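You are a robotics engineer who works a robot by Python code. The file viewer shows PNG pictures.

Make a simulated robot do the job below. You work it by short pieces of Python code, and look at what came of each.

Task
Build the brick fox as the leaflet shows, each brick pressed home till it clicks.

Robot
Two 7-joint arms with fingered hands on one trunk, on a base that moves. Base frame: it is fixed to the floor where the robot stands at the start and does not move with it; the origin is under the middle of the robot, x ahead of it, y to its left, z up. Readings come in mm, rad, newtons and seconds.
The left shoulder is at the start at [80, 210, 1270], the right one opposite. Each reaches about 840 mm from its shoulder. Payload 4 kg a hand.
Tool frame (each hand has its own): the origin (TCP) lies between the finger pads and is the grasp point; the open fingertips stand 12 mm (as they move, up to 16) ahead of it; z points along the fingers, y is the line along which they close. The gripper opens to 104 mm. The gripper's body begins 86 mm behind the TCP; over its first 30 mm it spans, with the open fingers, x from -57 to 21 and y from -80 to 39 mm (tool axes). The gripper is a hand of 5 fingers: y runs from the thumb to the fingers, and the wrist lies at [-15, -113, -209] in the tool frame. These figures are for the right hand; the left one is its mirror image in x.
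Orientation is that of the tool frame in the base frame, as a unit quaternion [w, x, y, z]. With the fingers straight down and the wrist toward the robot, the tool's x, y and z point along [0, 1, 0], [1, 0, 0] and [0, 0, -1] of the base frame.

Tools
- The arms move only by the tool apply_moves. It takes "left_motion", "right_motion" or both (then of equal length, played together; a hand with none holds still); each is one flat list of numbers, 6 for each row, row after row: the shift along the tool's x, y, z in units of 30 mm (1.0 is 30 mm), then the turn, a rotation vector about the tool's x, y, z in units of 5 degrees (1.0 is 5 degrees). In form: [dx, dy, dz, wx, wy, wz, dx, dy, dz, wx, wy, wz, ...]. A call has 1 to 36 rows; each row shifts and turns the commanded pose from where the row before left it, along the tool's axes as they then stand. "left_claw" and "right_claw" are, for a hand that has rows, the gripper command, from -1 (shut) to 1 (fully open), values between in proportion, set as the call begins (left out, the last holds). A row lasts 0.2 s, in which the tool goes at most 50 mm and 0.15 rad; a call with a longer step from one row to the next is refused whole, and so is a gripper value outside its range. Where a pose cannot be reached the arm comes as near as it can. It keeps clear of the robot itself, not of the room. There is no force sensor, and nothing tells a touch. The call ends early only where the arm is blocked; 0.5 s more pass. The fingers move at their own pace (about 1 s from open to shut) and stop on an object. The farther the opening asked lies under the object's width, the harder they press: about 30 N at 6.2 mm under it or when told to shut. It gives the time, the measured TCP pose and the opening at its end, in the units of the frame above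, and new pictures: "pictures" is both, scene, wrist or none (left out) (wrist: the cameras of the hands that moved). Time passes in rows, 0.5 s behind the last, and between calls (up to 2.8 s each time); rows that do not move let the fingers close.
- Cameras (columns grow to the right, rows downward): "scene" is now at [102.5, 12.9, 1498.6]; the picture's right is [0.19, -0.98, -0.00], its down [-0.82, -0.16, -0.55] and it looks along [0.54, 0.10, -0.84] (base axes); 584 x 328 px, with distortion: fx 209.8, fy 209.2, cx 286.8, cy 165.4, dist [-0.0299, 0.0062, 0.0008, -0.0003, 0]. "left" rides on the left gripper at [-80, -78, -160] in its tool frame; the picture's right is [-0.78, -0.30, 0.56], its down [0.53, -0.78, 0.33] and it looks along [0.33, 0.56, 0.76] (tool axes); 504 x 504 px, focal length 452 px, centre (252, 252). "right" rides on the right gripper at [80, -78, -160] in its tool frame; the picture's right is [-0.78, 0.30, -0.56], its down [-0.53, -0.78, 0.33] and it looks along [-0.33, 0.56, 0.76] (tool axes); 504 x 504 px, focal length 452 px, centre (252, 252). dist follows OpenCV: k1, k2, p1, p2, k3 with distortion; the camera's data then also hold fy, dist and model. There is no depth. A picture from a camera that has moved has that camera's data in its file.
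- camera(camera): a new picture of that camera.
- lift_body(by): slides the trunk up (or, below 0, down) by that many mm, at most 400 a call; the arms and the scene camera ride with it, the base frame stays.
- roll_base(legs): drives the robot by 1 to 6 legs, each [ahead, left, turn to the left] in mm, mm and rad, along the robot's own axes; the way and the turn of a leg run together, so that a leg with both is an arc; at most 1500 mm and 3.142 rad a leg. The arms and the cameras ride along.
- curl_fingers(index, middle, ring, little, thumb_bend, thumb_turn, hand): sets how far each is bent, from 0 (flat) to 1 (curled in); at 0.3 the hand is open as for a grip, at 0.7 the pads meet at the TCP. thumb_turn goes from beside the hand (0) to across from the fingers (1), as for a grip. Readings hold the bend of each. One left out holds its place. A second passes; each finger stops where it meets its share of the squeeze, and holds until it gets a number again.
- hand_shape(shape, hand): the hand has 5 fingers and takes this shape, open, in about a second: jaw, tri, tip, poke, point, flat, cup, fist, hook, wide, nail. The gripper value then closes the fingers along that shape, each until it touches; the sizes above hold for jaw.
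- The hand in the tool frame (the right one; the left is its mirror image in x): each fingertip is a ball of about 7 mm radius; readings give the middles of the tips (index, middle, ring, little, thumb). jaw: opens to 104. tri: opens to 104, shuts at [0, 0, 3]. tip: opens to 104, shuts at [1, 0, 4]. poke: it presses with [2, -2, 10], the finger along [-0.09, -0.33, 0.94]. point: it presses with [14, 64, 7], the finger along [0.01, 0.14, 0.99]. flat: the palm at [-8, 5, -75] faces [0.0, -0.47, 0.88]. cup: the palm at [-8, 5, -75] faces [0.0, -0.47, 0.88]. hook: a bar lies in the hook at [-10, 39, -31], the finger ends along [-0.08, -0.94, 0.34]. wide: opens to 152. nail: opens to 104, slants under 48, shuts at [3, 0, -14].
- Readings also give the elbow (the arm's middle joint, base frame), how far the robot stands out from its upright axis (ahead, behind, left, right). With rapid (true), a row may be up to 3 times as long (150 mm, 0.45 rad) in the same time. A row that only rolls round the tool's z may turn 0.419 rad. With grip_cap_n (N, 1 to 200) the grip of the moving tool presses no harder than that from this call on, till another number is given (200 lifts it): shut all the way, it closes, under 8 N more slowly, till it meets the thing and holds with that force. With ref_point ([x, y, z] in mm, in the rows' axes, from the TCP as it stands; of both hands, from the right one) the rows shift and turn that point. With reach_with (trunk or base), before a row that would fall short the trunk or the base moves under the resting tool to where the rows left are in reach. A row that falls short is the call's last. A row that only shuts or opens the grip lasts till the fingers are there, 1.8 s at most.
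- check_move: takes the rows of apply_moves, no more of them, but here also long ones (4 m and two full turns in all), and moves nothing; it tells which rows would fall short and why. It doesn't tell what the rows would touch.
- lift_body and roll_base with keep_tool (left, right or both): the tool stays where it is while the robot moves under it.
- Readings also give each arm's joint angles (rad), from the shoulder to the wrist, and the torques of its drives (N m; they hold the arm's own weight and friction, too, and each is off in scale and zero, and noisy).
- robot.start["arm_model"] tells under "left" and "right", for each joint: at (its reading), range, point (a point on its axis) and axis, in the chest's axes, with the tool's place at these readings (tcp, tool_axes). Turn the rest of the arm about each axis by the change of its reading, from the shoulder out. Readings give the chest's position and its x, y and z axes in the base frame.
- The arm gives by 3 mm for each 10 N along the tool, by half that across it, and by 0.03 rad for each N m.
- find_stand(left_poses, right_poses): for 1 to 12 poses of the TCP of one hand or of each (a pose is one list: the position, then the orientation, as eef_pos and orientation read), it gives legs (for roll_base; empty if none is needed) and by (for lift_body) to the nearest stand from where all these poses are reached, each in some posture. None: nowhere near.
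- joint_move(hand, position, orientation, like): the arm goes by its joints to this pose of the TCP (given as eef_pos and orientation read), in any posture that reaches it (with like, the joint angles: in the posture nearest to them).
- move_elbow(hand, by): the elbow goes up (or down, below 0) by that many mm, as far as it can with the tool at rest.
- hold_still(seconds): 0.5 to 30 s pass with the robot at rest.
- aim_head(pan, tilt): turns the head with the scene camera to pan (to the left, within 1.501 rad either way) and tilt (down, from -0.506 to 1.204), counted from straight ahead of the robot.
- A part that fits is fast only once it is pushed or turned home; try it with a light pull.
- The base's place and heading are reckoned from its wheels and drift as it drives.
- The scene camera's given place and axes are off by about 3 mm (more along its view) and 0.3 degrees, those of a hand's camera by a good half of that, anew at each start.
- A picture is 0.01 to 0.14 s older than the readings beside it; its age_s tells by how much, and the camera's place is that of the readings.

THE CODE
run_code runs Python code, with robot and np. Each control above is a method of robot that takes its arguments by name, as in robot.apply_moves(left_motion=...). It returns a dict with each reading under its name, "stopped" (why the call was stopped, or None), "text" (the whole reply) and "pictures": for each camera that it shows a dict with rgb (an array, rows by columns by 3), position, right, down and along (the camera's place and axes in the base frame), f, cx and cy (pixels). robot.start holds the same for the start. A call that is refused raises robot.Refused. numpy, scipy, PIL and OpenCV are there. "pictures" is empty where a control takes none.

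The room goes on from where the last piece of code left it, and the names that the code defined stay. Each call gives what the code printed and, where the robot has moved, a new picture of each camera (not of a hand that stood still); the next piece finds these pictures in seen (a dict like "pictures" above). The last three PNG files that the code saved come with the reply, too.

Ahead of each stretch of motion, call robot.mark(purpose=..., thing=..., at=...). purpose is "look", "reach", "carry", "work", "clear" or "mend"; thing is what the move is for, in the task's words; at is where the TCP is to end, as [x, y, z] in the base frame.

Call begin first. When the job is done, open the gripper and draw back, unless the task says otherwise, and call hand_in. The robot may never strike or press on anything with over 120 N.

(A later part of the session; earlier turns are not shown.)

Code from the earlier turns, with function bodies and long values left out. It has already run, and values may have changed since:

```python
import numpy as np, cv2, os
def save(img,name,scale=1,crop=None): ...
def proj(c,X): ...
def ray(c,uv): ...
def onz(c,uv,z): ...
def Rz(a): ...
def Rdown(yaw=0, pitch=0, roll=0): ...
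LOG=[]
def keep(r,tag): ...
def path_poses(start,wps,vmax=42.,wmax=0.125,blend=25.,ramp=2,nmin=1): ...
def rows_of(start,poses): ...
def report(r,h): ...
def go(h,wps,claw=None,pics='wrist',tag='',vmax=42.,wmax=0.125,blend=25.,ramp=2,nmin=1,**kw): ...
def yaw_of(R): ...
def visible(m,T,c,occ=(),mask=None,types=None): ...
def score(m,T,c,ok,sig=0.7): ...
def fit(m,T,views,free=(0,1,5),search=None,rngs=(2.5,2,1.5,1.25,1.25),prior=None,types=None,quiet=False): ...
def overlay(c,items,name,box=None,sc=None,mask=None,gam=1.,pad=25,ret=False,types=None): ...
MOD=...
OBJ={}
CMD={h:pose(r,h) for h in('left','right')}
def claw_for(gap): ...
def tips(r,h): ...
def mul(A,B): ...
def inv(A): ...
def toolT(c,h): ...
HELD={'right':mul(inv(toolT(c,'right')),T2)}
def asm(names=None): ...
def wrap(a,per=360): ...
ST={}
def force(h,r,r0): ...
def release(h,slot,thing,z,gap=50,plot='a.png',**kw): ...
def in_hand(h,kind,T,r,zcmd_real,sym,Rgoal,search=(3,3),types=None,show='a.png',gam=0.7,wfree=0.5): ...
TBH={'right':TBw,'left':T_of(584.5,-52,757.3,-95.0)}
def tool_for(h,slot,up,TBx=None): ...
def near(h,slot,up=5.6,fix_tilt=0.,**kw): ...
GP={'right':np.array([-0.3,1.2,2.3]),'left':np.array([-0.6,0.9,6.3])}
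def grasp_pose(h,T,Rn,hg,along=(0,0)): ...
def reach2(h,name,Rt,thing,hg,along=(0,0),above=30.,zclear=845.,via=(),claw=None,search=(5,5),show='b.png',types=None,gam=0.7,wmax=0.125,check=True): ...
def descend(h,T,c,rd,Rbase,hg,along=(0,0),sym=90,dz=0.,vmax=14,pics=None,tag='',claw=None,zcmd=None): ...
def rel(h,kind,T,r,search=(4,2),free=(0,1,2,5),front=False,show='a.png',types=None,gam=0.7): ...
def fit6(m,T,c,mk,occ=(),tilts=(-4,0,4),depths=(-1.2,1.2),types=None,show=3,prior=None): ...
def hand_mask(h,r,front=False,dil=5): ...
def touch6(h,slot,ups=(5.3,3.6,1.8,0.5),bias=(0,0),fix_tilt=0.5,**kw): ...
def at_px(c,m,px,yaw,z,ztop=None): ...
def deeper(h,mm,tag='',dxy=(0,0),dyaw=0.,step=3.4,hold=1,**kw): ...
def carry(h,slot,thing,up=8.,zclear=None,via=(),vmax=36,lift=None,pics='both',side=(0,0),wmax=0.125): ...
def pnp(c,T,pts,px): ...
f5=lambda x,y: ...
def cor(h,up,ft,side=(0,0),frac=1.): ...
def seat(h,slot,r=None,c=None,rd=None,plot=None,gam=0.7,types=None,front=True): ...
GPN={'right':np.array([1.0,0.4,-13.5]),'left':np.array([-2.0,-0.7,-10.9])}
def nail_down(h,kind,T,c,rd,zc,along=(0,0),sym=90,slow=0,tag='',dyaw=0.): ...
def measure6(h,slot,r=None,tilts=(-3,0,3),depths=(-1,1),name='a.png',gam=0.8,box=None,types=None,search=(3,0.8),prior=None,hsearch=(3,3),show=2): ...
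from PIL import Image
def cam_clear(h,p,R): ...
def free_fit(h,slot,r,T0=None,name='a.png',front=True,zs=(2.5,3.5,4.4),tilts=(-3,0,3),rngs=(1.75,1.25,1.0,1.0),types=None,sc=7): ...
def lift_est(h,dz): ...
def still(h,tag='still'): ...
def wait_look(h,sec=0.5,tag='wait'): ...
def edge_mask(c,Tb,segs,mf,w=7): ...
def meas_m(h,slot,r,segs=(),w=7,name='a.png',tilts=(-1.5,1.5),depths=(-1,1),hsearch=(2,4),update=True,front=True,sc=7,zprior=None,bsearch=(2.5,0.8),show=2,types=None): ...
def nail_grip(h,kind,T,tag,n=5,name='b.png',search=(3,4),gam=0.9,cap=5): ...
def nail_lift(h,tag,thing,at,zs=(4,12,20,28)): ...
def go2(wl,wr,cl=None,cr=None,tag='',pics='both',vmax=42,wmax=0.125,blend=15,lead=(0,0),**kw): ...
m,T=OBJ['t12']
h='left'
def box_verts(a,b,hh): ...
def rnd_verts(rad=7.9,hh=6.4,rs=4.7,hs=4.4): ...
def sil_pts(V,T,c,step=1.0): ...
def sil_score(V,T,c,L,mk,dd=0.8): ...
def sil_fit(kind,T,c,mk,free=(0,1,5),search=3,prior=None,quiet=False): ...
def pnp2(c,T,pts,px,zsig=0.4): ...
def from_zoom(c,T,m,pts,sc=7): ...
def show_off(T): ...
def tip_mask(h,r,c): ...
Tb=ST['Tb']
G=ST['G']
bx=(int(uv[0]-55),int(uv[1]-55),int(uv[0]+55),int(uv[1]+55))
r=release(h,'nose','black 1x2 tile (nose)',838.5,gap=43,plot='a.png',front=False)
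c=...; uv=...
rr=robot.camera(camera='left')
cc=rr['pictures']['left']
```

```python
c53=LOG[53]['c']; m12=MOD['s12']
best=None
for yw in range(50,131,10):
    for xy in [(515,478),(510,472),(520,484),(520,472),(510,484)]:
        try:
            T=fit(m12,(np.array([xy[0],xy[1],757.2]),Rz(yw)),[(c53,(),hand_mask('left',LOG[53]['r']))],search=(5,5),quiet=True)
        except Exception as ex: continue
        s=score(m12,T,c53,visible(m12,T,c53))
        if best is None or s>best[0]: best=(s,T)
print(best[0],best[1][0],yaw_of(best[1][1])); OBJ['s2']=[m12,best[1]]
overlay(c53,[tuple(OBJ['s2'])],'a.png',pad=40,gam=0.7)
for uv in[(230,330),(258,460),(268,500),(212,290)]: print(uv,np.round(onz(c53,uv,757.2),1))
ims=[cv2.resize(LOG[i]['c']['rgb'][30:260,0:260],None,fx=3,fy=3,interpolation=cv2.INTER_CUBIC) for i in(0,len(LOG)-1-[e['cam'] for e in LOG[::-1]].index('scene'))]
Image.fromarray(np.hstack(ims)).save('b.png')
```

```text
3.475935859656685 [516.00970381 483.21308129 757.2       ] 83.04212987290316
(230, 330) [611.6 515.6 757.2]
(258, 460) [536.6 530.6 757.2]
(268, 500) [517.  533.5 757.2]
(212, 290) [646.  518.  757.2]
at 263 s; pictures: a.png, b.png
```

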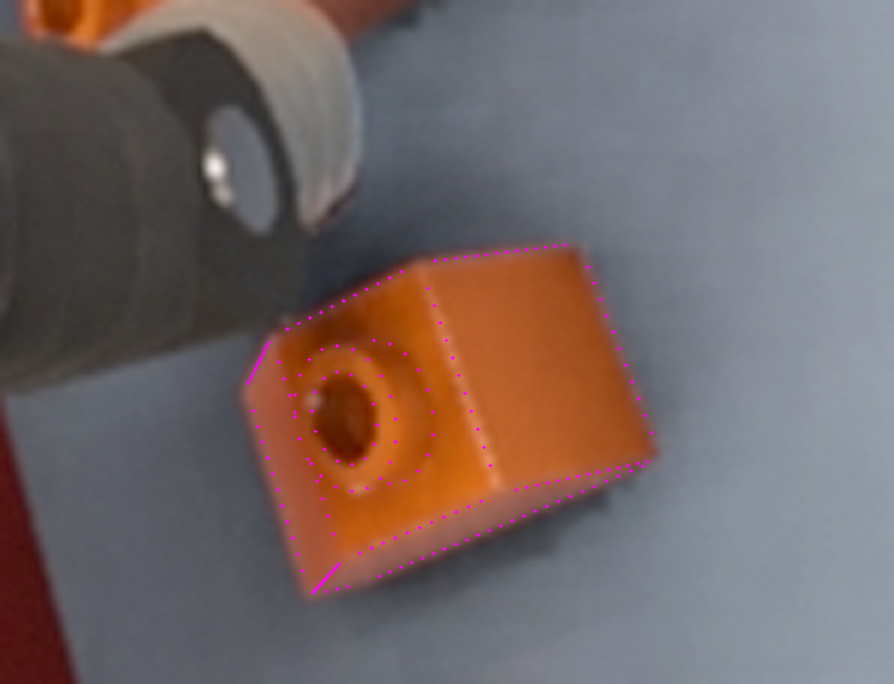

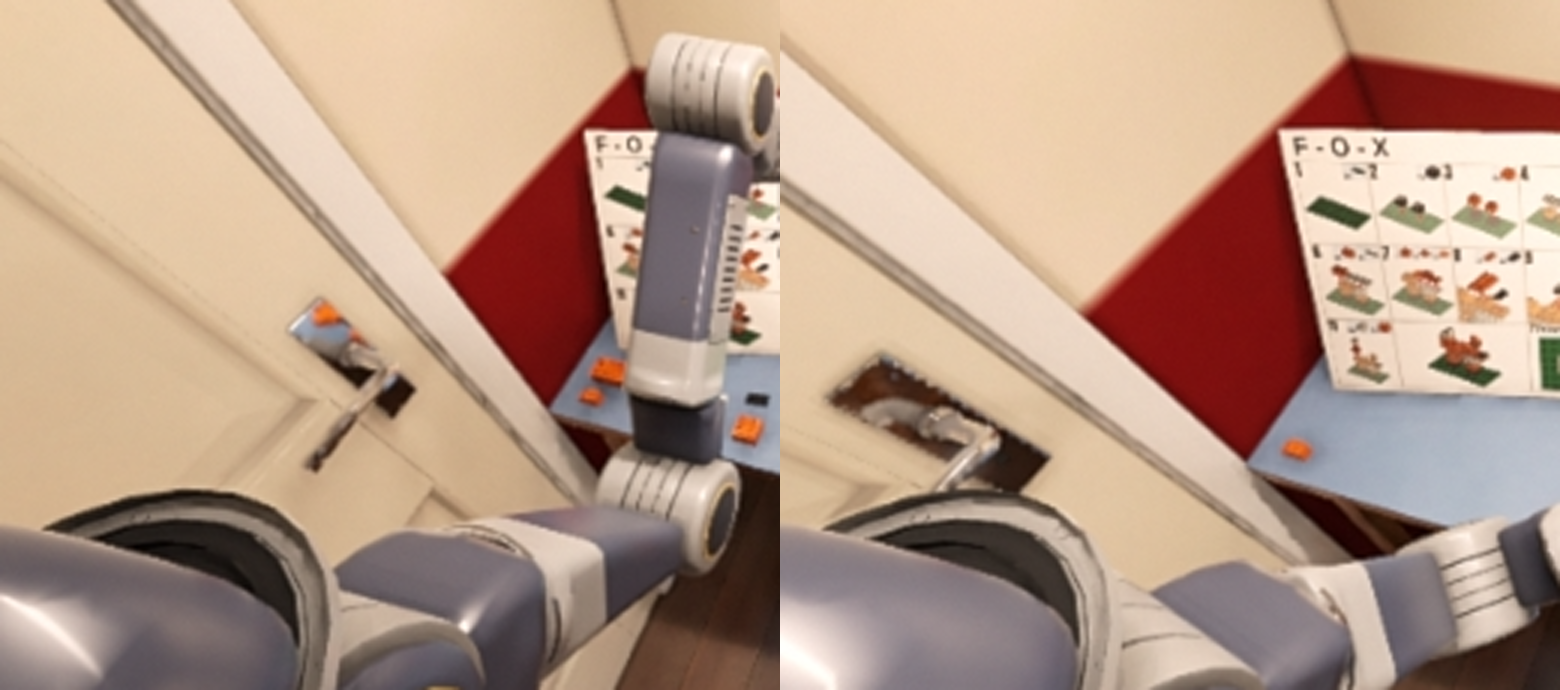

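```python
cA=LOG[0]['c']; cB=LOG[len(LOG)-1-[e['cam'] for e in LOG[::-1]].index('scene')]['c']
def tri(a,b):
    ua=np.array([a[0]/3,30+a[1]/3])-0.33; ub=np.array([(b[0]-780)/3,30+b[1]/3])-0.33
    va=np.squeeze(ray(cA,ua)); vb=np.squeeze(ray(cB,ub)); pa,pb=np.array(cA['position']),np.array(cB['position'])
    t=np.linalg.lstsq(np.c_[va,-vb],pb-pa,rcond=None)[0]; A_,B_=pa+t[0]*va,pb+t[1]*vb; return np.round((A_+B_)/2),round(np.linalg.norm(A_-B_),1)
for nm,a,b in[('handle knee',(388,368),(990,438)),('plate tl',(318,298),(880,353)),('plate bl',(416,390),(1049,457)),('frame/red',(443,276),(1083,314)),('corner',(634,68),(1349,54)),('table corner',(551,408),(1249,466))]: print(nm,tri(a,b))
for yw,ro in[(-7,0),(-7,20),(-7,-20)]:
    R=Rdown(yw,0,ro); p=np.array([516,476,774.]); print(yw,ro,'wrist',np.round(p+R@[15,-113,-209]),'body',np.round(p+R@[58,-30,-100]),np.round(p+R@[58,40,-40]),'cam',np.round(p+R@[-80,-78,-160]))
e=LOG[83]['r']; print(e['left_eef_pos'],e['left_orientation'],e['left_elbow']); print(np.round(toolT(LOG[83]['c'],'left')[1],2), np.round(toolT(LOG[83]['c'],'left')[0]+toolT(LOG[83]['c'],'left')[1]@[15,-113,-209]))
```

```text
handle knee (array([ 376.,  541., 1008.]), np.float64(0.6))
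plate tl (array([ 397.,  578., 1078.]), np.float64(0.8))
plate bl (array([394., 567., 937.]), np.float64(0.4))
frame/red (array([ 501.,  556., 1008.]), np.float64(0.8))
corner (array([ 908.,  493., 1027.]), np.float64(0.3))
table corner (array([482., 518., 778.]), np.float64(4.2))
-7 0 wrist [406. 505. 983.] body [493. 537. 874.] [563. 529. 814.] cam [429. 406. 934.]
-7 20 wrist [397. 433. 976.] body [489. 500. 888.] [561. 512. 831.] cam [423. 357. 897.]
-7 -20 wrist [414. 575. 965.] body [497. 568. 848.] [564. 539. 792.] cam [436. 465. 952.]
[558.8, 452.6, 777.4] [-0.09, 0.729, 0.671, 0.097] [243.4, 219.4, 880.4]
[[ 0.08  1.    0.02]
 [ 0.96 -0.08  0.26]
 [ 0.26 -0.   -0.97]] [442. 423. 982.]
at 263 s; pictures: none, as the robot has not moved
```

```python
def campos(h,P): return P[0]+P[1]@np.array([80 if h=='right' else -80,-78,-160.])
p,R=CMD['left']; print(np.round(R,3)); cr=campos('right',CMD['right']); print(cr,campos('left',CMD['left']))
Rv=Rdown(-8)
wp=[(p+[0,2,10],Rdown(-8,0,3)),(p+[0,10,26],Rv),(p+[0,60,42],Rv)]
ps=path_poses(CMD['left'],wp,30,0.125,8,2,1)
for P in ps: print(np.round(P[0]),round(np.linalg.norm(campos('left',P)-cr)))
print(robot.check_move(left_motion=rows_of(CMD['left'],ps))['text'])
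```

```text
[[ 0.17   0.985 -0.003]
 [ 0.972 -0.168 -0.166]
 [-0.164  0.026 -0.986]]
[ 460.33742241 -235.53108006 1022.        ] [ 480.67284862 -154.002663   1007.42950851]
[ 571. -116.  840.] 80
[ 571. -115.  843.] 69
[ 571. -114.  848.] 55
[ 571. -103.  865.] 68
[571. -80. 873.] 91
[571. -64. 878.] 107
[571. -56. 880.] 115
every row is in reach
left fingertips at the last pose, as now bent (base frame): [[599.0, -63.0, 893.0], [567.0, -49.0, 927.0], [567.0, -32.0, 936.0], [567.0, -21.0, 942.0], [540.0, -54.0, 894.0]]
at 263 s; pictures: scene
```

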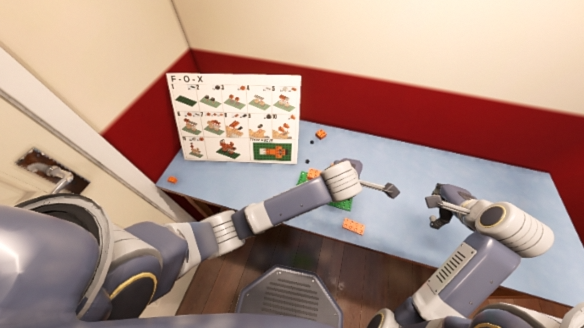

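```python
h='left'; p,R=CMD[h]
robot.mark(purpose='clear',thing='black 1x2 tile (nose)',at=(p+[0,30,48]).tolist())
r=go(h,[(p+[0,1,16],R),(p+[0,8,36],R),(p+[0,30,48],R)],tag='nose_up',blend=8,vmax=30)
seat(h,'nose',r,front=False,plot='a.png')
robot.mark(purpose='reach',thing='orange 1x2 slope (ear)',at=[516,478,772])
r=robot.hand_shape(shape='tip',hand='left'); keep(r,'l_tip'); tips(r,h)
```

```text
left t 264.1 pos [573.5 -89.5 884.9] meas-cmd [ 2.8 -3.5 -1.6] rot deg [ 0.04 -0.24  0.06] gap 42.6 stopped None
seat nose dz scan -0.25 fit -0.19 score 6.10 | with tilt -0.24 [0.67 0.42] | base [577.27 -48.62 757.78] -97.80 [0.02 0.2 ] s 3.89
tips [[-1.0, 55.4, 3.2], [8.3, -3.9, -47.5], [25.1, -6.6, -54.7], [36.0, -8.6, -62.0], [-1.0, -59.4, 2.4]] bend [0.32, 0.93, 0.95, 0.96, 0.32, 0.96]
at 265 s; pictures: scene, left, a.png
```

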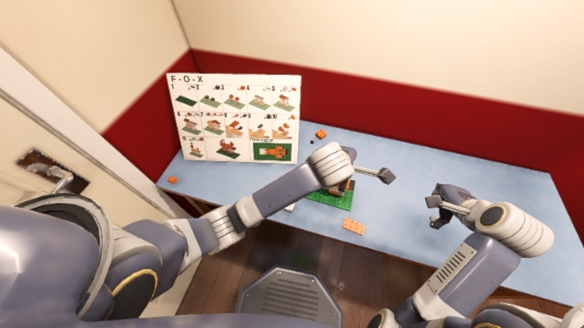

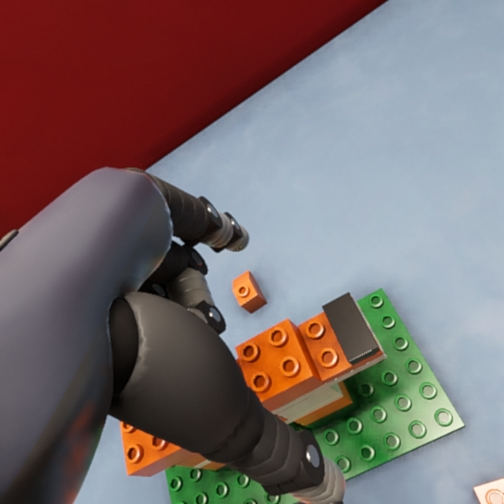

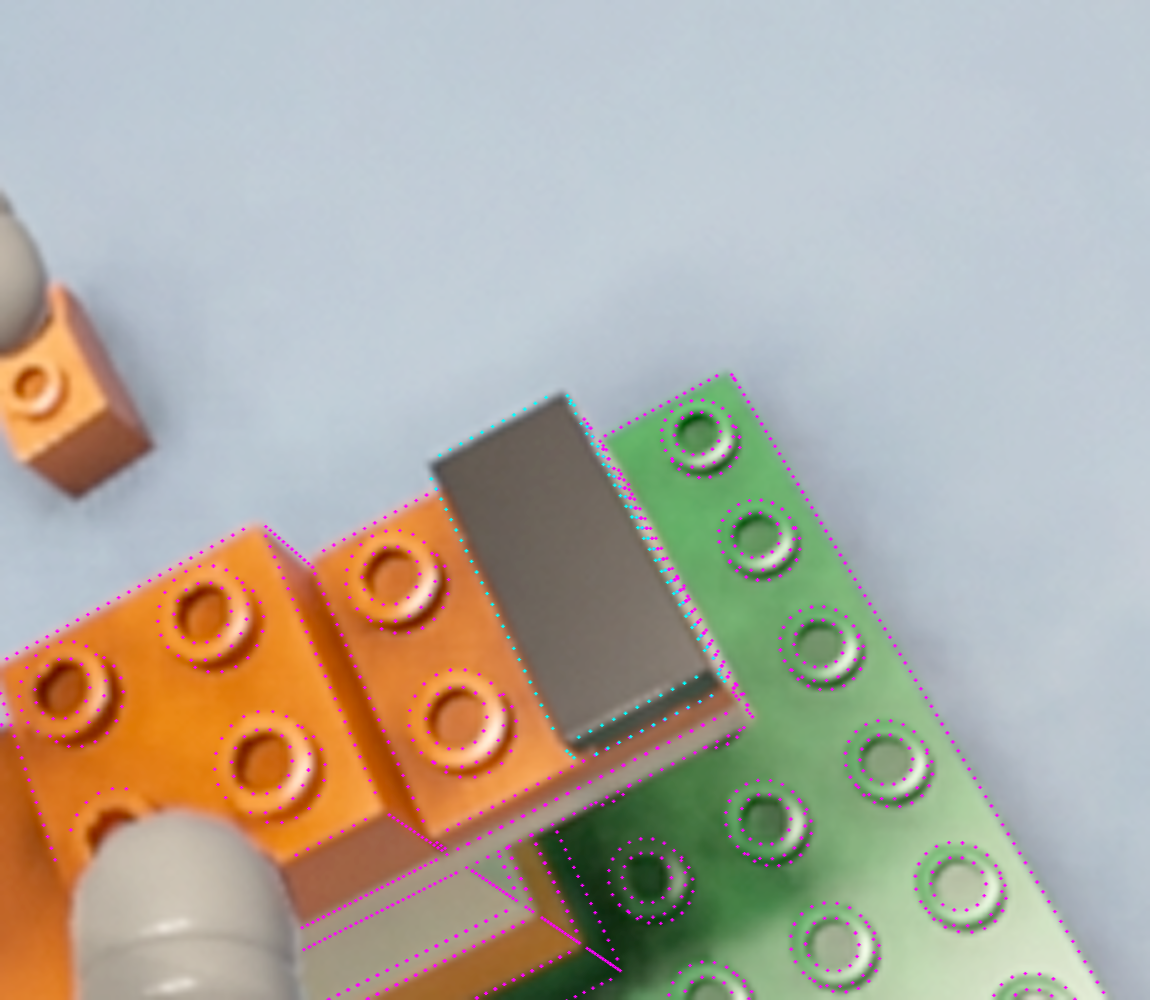

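```python
GPP={'left':np.array([-2.5,0.,6.2]),'right':np.array([0.5,1.0,3.5])}
GP['left']=GPP['left']; GP['right']=GPN['right']
RtL=Rdown(-7,0,17); gL=grasp_pose('left',OBJ['s2'][1],RtL,11.5,(-4,0))
Tp24=(np.r_[OBJ['p24'][1][0][:2],760.2],OBJ['p24'][1][1]); RtR=Rdown(-12.6); gR=grasp_pose('right',Tp24,RtR,6); print(gL,gR)
robot.mark(purpose='reach',thing='orange 1x2 slope (ear) and orange 2x4 plate',at=gL.tolist())
r=go2([((535,100,886),Rdown(-7,0,0)),((515,400,850),Rdown(-7,0,15)),(gL+[0,-4,30],RtL)],[((476,-170,835),RtR),(gR+[0,0,24],RtR)],cl=claw_for(32),cr=claw_for(42),tag='s2_hover',lead=(0,5),blend=25)
rdL=r; cLh=r['pictures']['left']; cRh=r['pictures']['right']; tips(r,'left'); print(r['left_elbow'])
OBJ['s2'][1]=fit(m12,OBJ['s2'][1],[(cLh,(),hand_mask('left',r))],search=(5,5))
OBJ['p24'][1]=fit(MOD['p24'],Tp24,[(cRh,(),hand_mask('right',r))],search=(5,4))
overlay(cLh,[tuple(OBJ['s2'])],'a.png',pad=70,gam=0.7); overlay(cRh,[tuple(OBJ['p24'])],'b.png',pad=30,gam=0.9)
```

```text
[515.59559334 479.81628788 775.36001875] [ 473.02211294 -149.36285139  752.7       ]
left t 269.0 pos [514.3 474.5 803.2] meas-cmd [-1.3 -1.3 -2.2] rot deg [ 0.02 -0.17 -0.08] gap 33.4 stopped None
right t 269.0 pos [ 473.  -148.8  777.7] meas-cmd [-0.   0.6  1. ] rot deg [ 0.    0.   -0.31] gap 42.8 stopped None
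tips [[0.4, 22.5, 3.7], [8.6, -3.7, -47.7], [25.1, -6.6, -54.7], [36.9, -6.9, -61.7], [-0.3, -23.4, 2.8]] bend [0.57, 0.93, 0.95, 0.96, 0.57, 1.0]
[227.9, 222.6, 882.4]
fit [514.84 483.49 757.2 ] yaw 82.64 tilt [-0.  0.] n 176 med 0.14
fit [ 474.4  -148.46  760.2 ] yaw -102.42 tilt [-0.  0.] n 534 med 0.17
at 269 s; pictures: scene, right, left, a.png, b.png
```

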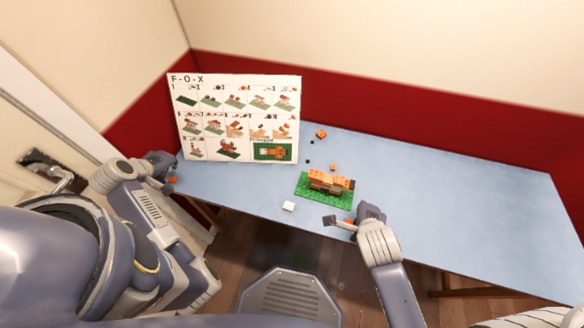

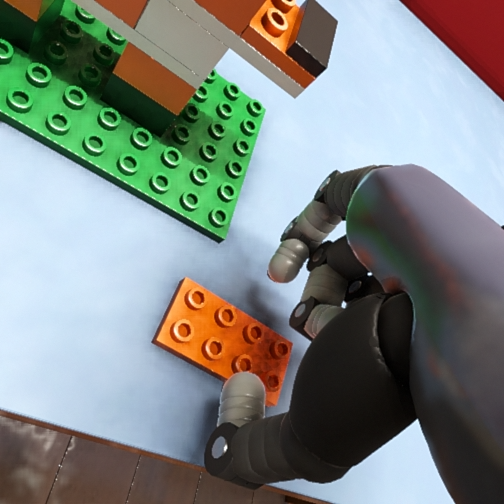

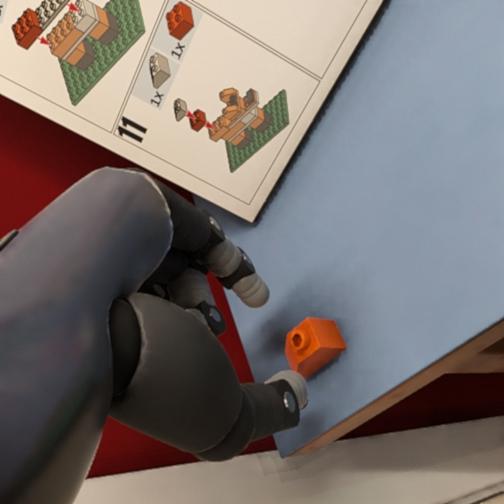

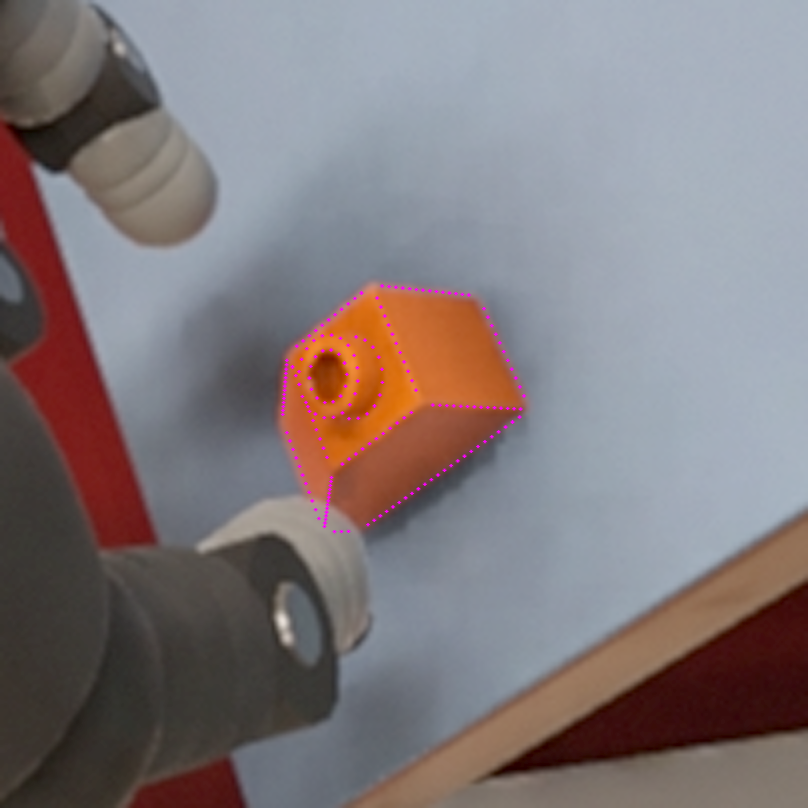

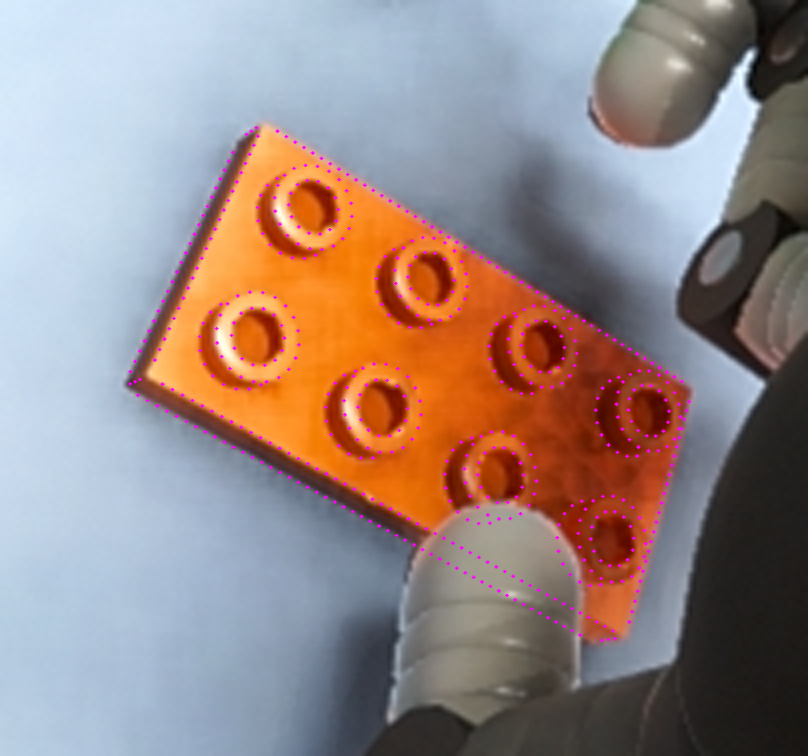

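```python
GP['left']=GPP['left']=np.array([-2.6,0.5,6.2])
def down_target(h,T,c,hg,along,sym=90):
    Tt=toolT(c,h); p,R=CMD[h]; hy=np.degrees(np.arctan2(Tt[1][1,1],Tt[1][0,1])); dy=wrap(yaw_of(T[1])-hy,sym) if sym else 0.; dR=Rz(dy)
    return p+grasp_pose(h,T,dR@Tt[1],hg,along)-Tt[0],dR@R
def play2(PL,PR,cl=None,cr=None,tag='',pics='wrist',**kw):
    n=max(len(PL),len(PR)); P={'left':PL+[PL[-1]]*(n-len(PL)),'right':PR+[PR[-1]]*(n-len(PR))}
    a={hh+'_motion':rows_of(CMD[hh],P[hh]) for hh in P}
    if cl is not None: a['left_claw']=float(cl)
    if cr is not None: a['right_claw']=float(cr)
    r=robot.apply_moves(pictures=pics,**a,**kw)
    for hh in P: CMD[hh]=P[hh][-1]; report(r,hh)
    if r['stopped']: print(r['text'])
    keep(r,tag); return r
tL,RL=down_target('left',OBJ['s2'][1],cLh,11.5,(-4,0)); tR,RR=down_target('right',OBJ['p24'][1],cRh,6,(0,0)); print(tL,tR)
tL[2]=776.0; zL=CMD['left'][0][2]; zR=CMD['right'][0][2]
PL=[(np.r_[tL[:2],z],RL) for z in(zL-7,zL-16,zL-24,tL[2])]; PR=[(np.r_[tR[:2],z],RR) for z in(zR-8,zR-16,755,752.3)]
r=play2(PL,PR,tag='s2_p24_down'); print('F',force('left',r,rdL),force('right',r,rdL))
r=play2([CMD['left']]*5,[CMD['right']]*5,cl=-1,cr=-1,tag='s2_p24_grip',grip_cap_n=5)
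for hh,nm in(('left','s2'),('right','p24')):
    tips(r,hh); cc=r['pictures'][hh]; mf=hand_mask(hh,r,True); mm=OBJ[nm][0]
    T3=fit(mm,OBJ[nm][1],[(cc,(),mf)],search=(3,4)); T4=fit6(mm,T3,cc,mf,tilts=(-3,3),depths=(0,),show=1,prior=(3,3,0.4,6,6,6))
    HELD[hh]=mul(inv(toolT(cc,hh)),T4); print('in tool',np.round(HELD[hh][0],2)); overlay(cc,[(mm,T4)],'a.png' if hh=='left' else 'b.png',pad=45,gam=0.8)
```

```text
[516.50780909 482.29892202 775.92471274] [ 471.35501788 -151.96790296  750.43163557]
left t 270.2 pos [516.2 479.9 775.9] meas-cmd [-0.3 -2.4 -0.1] rot deg [ 0.02 -0.17  0.03] gap 33.4 stopped None
right t 270.2 pos [ 470.6 -151.3  753.5] meas-cmd [-0.8  0.7  1.2] rot deg [-0.14  0.18 -0.19] gap 42.8 stopped None
F [-0.3  0.1  0.9] [-3.3 -0.1  2.1]
left t 273.1 pos [516.1 480.1 776.2] meas-cmd [-0.4 -2.2  0.2] rot deg [ 0.02 -0.17  0.03] gap 12.7 stopped None
right t 273.1 pos [ 470.4 -151.   753.7] meas-cmd [-1.   1.   1.4] rot deg [-0.07  0.09 -0.19] gap 26.9 stopped None
tips [[-0.6, 11.8, 3.0], [8.7, -2.3, -56.9], [24.3, -4.5, -64.0], [36.7, -5.4, -69.7], [-0.1, -14.3, 3.2]] bend [0.65, 0.99, 1.0, 1.0, 0.65, 1.0]
fit [517.01 484.38 757.2 ] yaw 81.35 tilt [-0.  0.] n 134 med 0.24
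  s 3.98 [516.84 484.34 757.3 ] yaw 81.44 tilt [0.16 0.4 ]
in tool [-1.57  0.36 20.6 ]
tips [[2.8, 20.2, -13.9], [-7.6, -3.4, -57.3], [-24.9, -6.3, -63.6], [-37.2, -6.8, -69.3], [2.1, -23.2, -15.2]] bend [0.71, 1.0, 1.0, 1.0, 0.5, 1.0]
fit [ 473.41 -148.37  760.2 ] yaw -102.13 tilt [-0.  0.] n 415 med 0.15
  s 4.94 [ 473.47 -148.5   760.14] yaw -102.24 tilt [-0.46 -0.23]
in tool [ 3.14  0.52 -6.42]
at 273 s; pictures: scene, right, left, a.png, b.png
```

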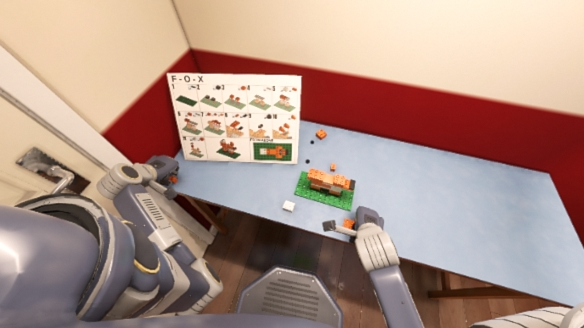

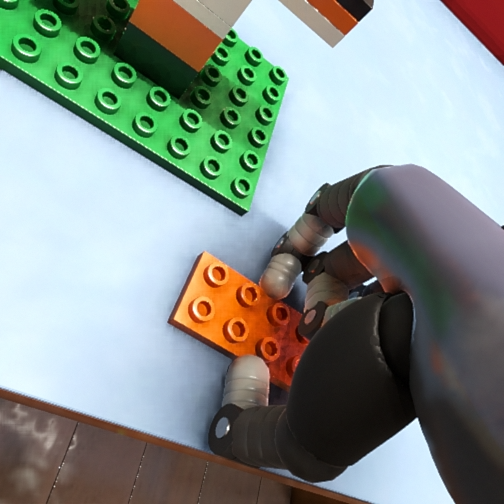

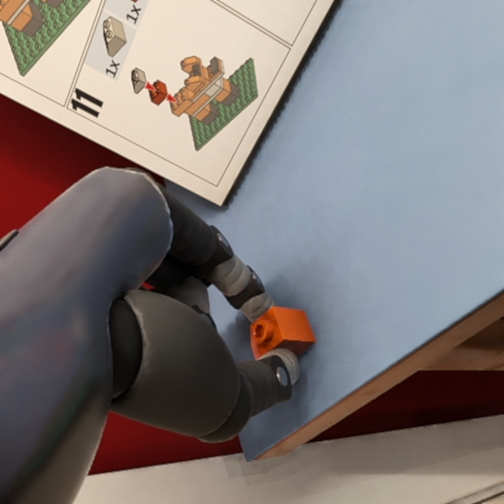

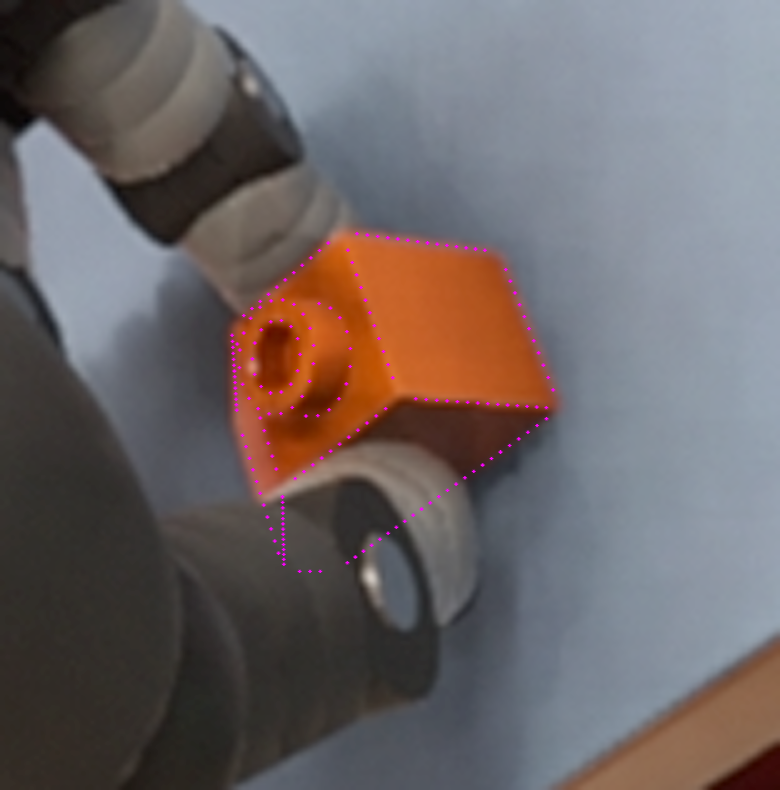

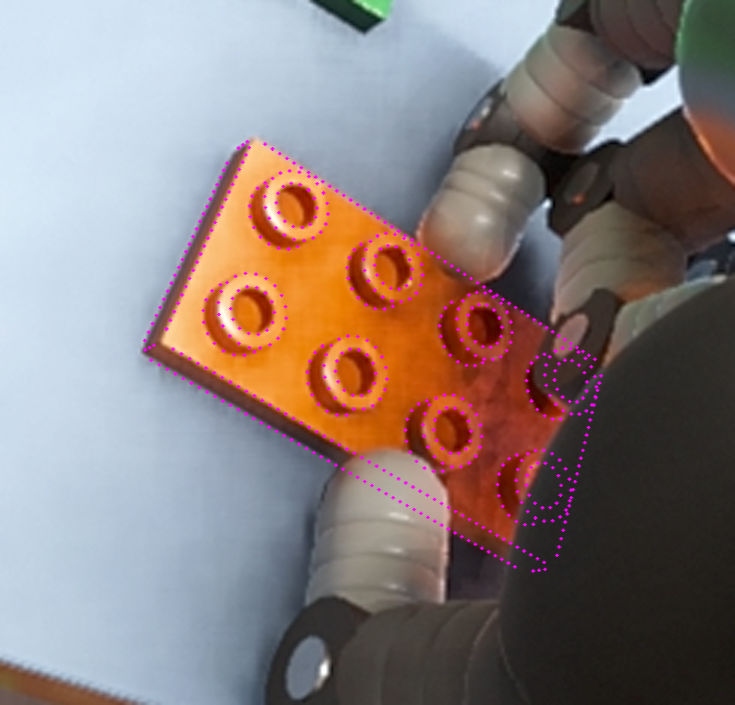

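```python
robot.mark(purpose='carry',thing='orange 2x4 plate (brow) and orange 1x2 slope (ear)',at=[578,-81,854])
pl,Rl_=CMD['left']; pr,Rr_=CMD['right']
r=play2([(pl+[0,-z*0.15,z],Rl_) for z in(4,12,20,28)],[(pr+[0,0,z],Rr_) for z in(4,12,20,28)],tag='s2_p24_lift')
for hh,nm in(('left','s2'),('right','p24')):
    tips(r,hh); cc=r['pictures'][hh]; mf=hand_mask(hh,r,True); mm=OBJ[nm][0]; Tt=toolT(cc,hh)
    T3=fit(mm,mul(Tt,HELD[hh]),[(cc,(),mf)],search=(3,4)); T4=fit6(mm,T3,cc,mf,tilts=(-5,0,5),depths=(-1,1),show=1,prior=(3,3,2,15,15,6))
    HELD[hh]=mul(inv(Tt),T4); print('in tool',np.round(HELD[hh][0],2)); overlay(cc,[(mm,T4)],'a.png' if hh=='left' else 'b.png',pad=45,gam=0.8)
```

```text
left t 274.5 pos [516.4 475.  805.5] meas-cmd [-0.1 -3.1  1.5] rot deg [ 0.02 -0.17  0.03] gap 12.6 stopped None
right t 274.5 pos [ 470.9 -150.7  779.9] meas-cmd [-0.5  1.3 -0.4] rot deg [-0.14  0.18 -0.1 ] gap 26.9 stopped None
tips [[-0.6, 11.8, 3.0], [8.7, -2.3, -56.9], [24.3, -4.5, -64.0], [36.7, -5.4, -69.7], [-0.1, -14.3, 3.2]] bend [0.65, 0.99, 1.0, 1.0, 0.65, 1.0]
fit [516.56 479.63 784.22] yaw 81.68 tilt [0.2  0.43] n 136 med 0.21
  s 4.22 [515.61 478.75 785.23] yaw 82.06 tilt [-0.21  1.13]
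in tool [-2.39 -0.6  19.3 ]
tips [[2.8, 20.2, -13.9], [-7.6, -3.4, -57.3], [-24.9, -6.3, -63.6], [-37.2, -6.8, -69.3], [2.1, -23.2, -15.2]] bend [0.71, 1.0, 1.0, 1.0, 0.5, 1.0]
fit [ 472.73 -146.09  785.83] yaw -100.67 tilt [-0.49 -0.08] n 421 med 0.31
  s 4.60 [ 472.95 -147.38  784.95] yaw -102.40 tilt [-4.62  0.5 ]
in tool [ 2.96  0.65 -5.54]
at 275 s; pictures: scene, right, left, a.png, b.png
```

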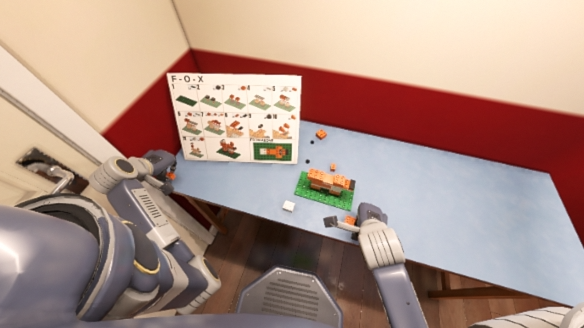

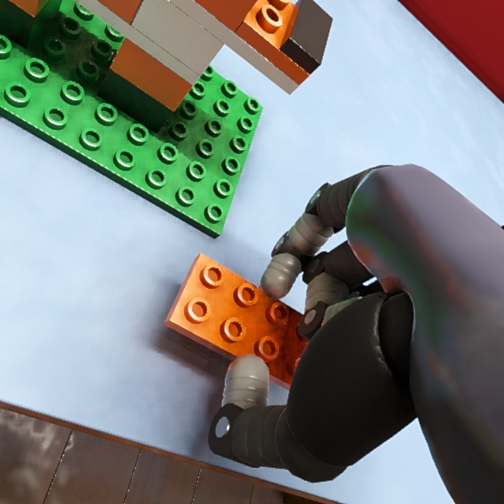

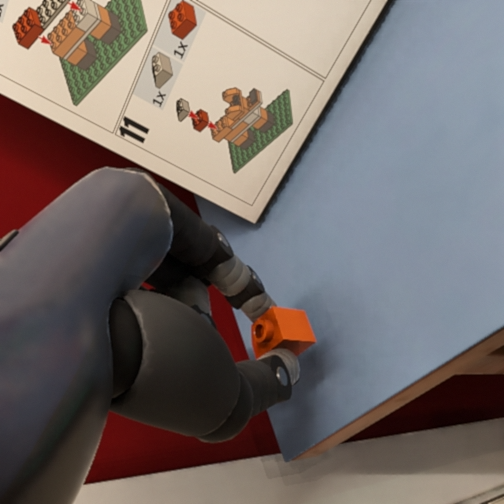

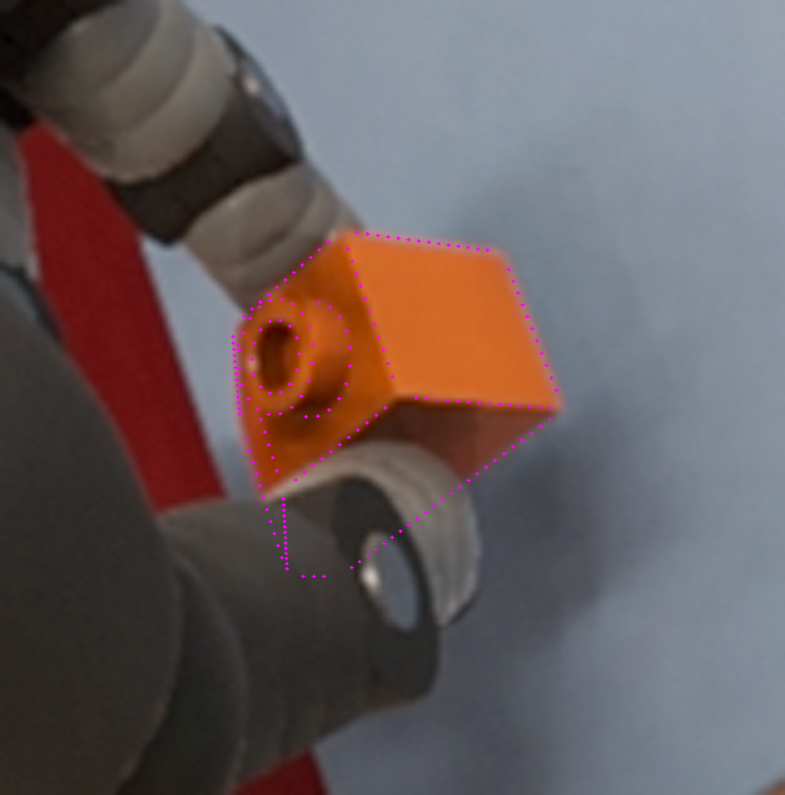

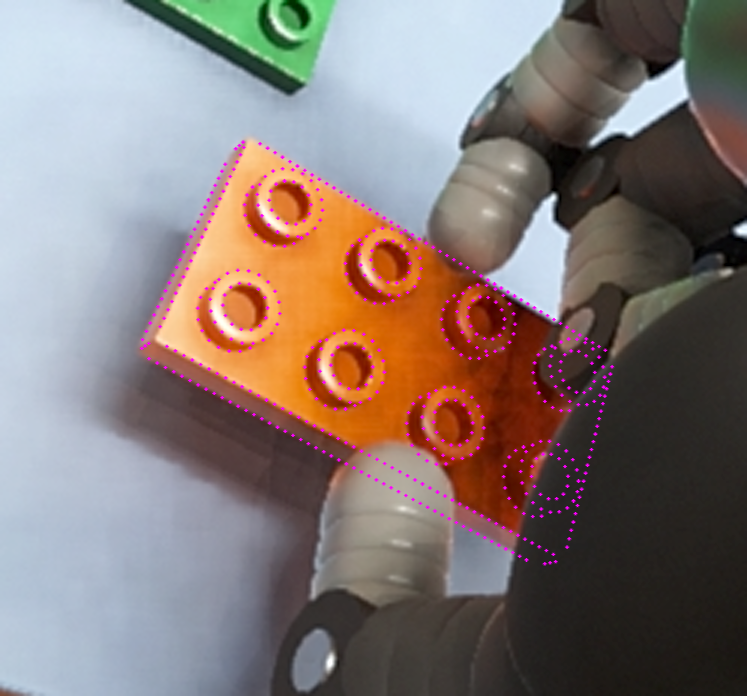

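```python
TBH['right']=(np.array([581.8,-48.3,760.4]),Rz(-97.6)); ST['TBright']=TBH['right']
tgR=tool_for('right','brow',11); print(np.round(tgR[0],1),np.round(tgR[1],2))
pr,Rr_=CMD['right']; pl,Rl_=CMD['left']
RL2=Rz(-88.5)@Rl_; pL2=np.array([520.,170.,784.])
robot.mark(purpose='carry',thing='orange 2x4 plate (brow) and orange 1x2 slope (ear)',at=tool_for('right','brow',0)[0].tolist())
r=go2([(pl+[0,-25,22],Rl_),((520,330,830),Rz(-35)@Rl_),((520,185,815),RL2),(pL2,RL2)],
      [(pr+[5,0,50],Rz(15)@Rr_),((500,-135,882),Rz(55)@Rr_),(np.r_[tgR[0][:2],882],tgR[1]),tgR],tag='brow_hover',vmax=36,blend=18)
h='right'; tips(r,h); print(r['right_elbow'])
meas_m(h,'brow',r,tilts=(-4,0,4),bsearch=(6,1.5),sc=5)
cc=r['pictures']['left']; Tt=toolT(cc,'left'); mf=hand_mask('left',r,True)
T4=fit6(m12,mul(Tt,HELD['left']),cc,mf,tilts=(-3,3),depths=(0,),show=1,prior=(3,3,0.5,15,15,6))
```

```text
[580.  -81.1 861.7] [[-0.99  0.13 -0.08]
 [ 0.13  0.99 -0.  ]
 [ 0.08 -0.01 -1.  ]]
left t 278.5 pos [520.7 169.1 781.7] meas-cmd [ 0.7 -0.9 -2.3] rot deg [ 0.16 -0.05 -0.17] gap 12.7 stopped None
right t 278.5 pos [580.6 -78.5 860.3] meas-cmd [ 0.6  2.6 -1.4] rot deg [-0.12  0.13 -0.35] gap 25.6 stopped None
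tips [[3.3, 19.3, -13.0], [-7.6, -3.4, -57.3], [-25.4, -5.0, -64.1], [-37.2, -6.8, -69.3], [1.1, -22.8, -14.4]] bend [0.71, 1.0, 1.0, 1.0, 0.5, 1.0]
[341.5, -190.1, 905.5]
base [581.44 -42.1  761.22] -97.41 s 4.35 | in hand [ 2.26  0.54 -3.75] | off (fox axes: to head, away, up) [1.55 1.41 8.87] yaw 1.23 tilt [-1.52 -6.  ] s 4.70
  s 2.94 [523.4  169.18 763.47] yaw -5.07 tilt [ 1.72 -0.8 ]
at 279 s; pictures: scene, right, left, a.png
```

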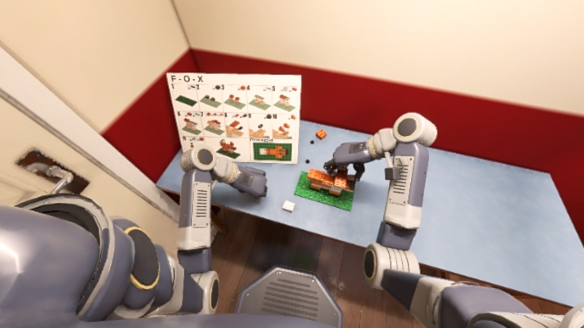

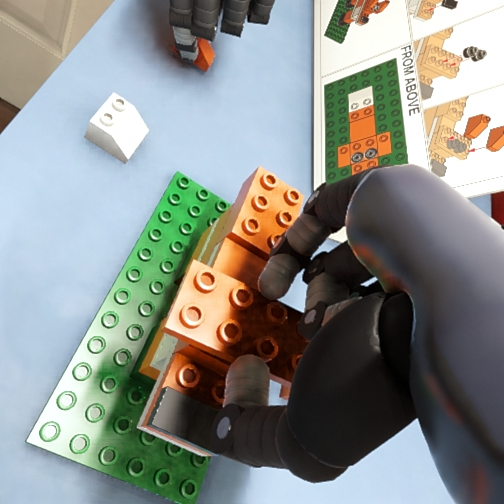

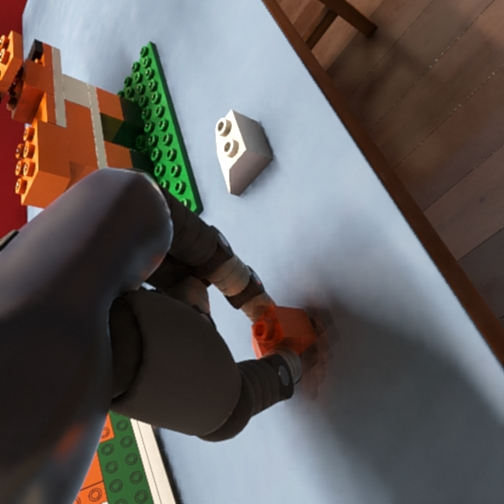

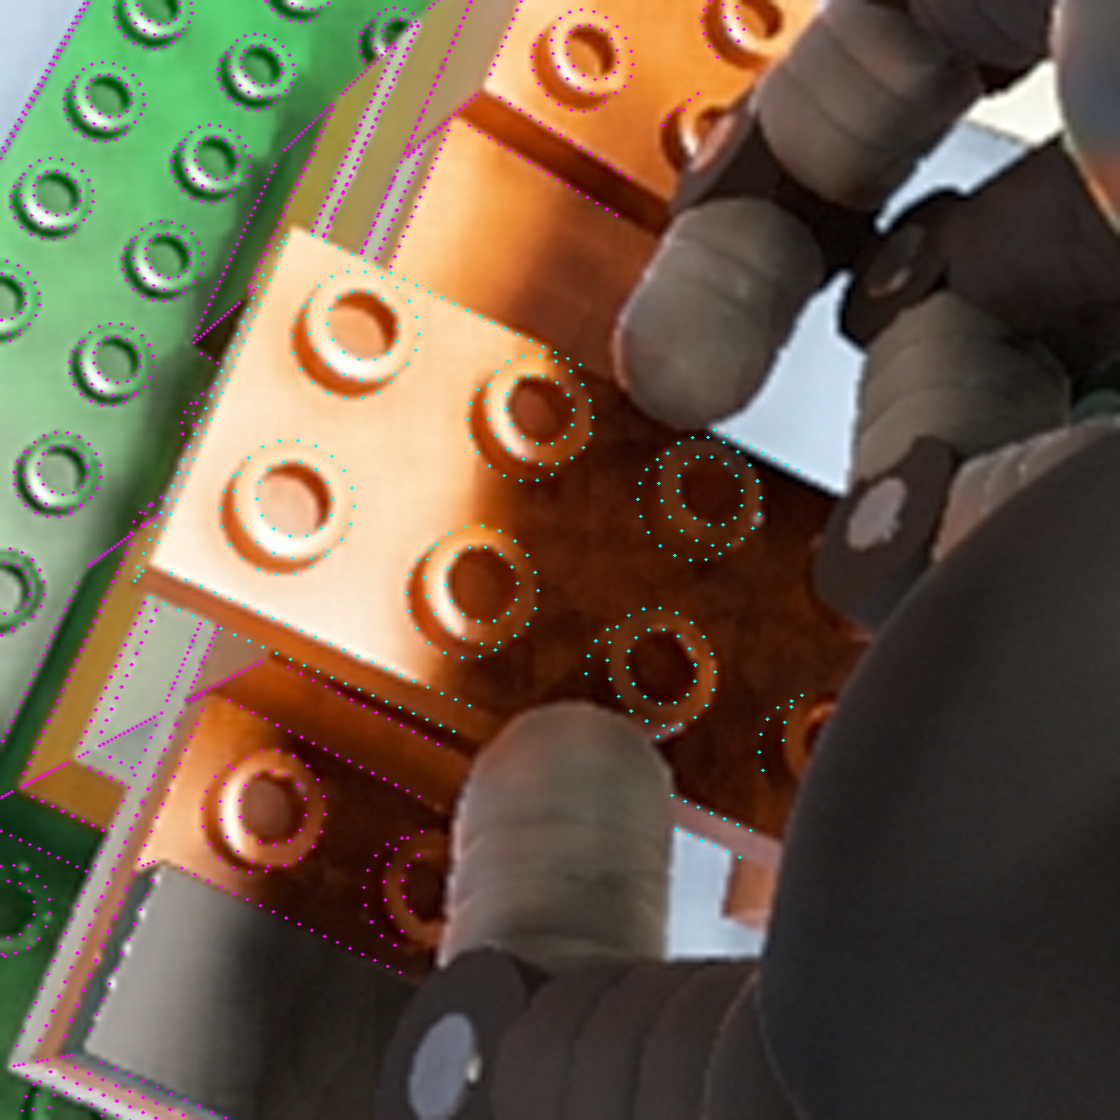

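```python
lift_est(h,0.5)
pl,Rl_=CMD['left']
r=play2([(np.r_[pl[:2],z],Rl_) for z in(780,777.3,776.0)],[cor(h,8.5,0.5,(0,0)),cor(h,7,1.0,(0,0)),cor(h,5.8,1.0,(0,0))],tag='brow_near'); tips(r,h)
meas_m(h,'brow',r,tilts=(-2,2),sc=5)
cc=r['pictures']['left']; Tt=toolT(cc,'left'); mf=hand_mask('left',r,True)
T4=fit6(m12,mul(Tt,HELD['left']),cc,mf,tilts=(-3,3),depths=(0,),show=1,prior=(3,3,0.5,15,15,6)); print('F left',force('left',r,LOG[-4]['r']))
```

```text
d [ 0.98 -1.97  9.36]
left t 279.4 pos [520.7 166.  776.2] meas-cmd [ 0.7 -4.   0.2] rot deg [ 0.14 -0.16 -0.05] gap 10.9 stopped None
right t 279.4 pos [579.3 -79.5 859.5] meas-cmd [ 0.8 -0.5  1.6] rot deg [ 0.14  0.   -0.15] gap 25.6 stopped None
tips [[3.3, 19.3, -13.0], [-7.6, -3.4, -57.3], [-25.4, -5.0, -64.1], [-37.2, -6.8, -69.3], [1.1, -22.8, -14.4]] bend [0.71, 1.0, 1.0, 1.0, 0.5, 1.0]
base [580.91 -44.59 760.48] -97.48 s 4.56 | in hand [ 1.98  0.68 -3.59] | off (fox axes: to head, away, up) [0.62 0.29 6.9 ] yaw -0.13 tilt [ 0.18 -1.07] s 4.50
  s 2.85 [523.67 168.07 758.51] yaw -6.27 tilt [ 0.33 -0.9 ]
F left [-0.2 -0.2 -2.4]
at 279 s; pictures: scene, right, left, a.png
```

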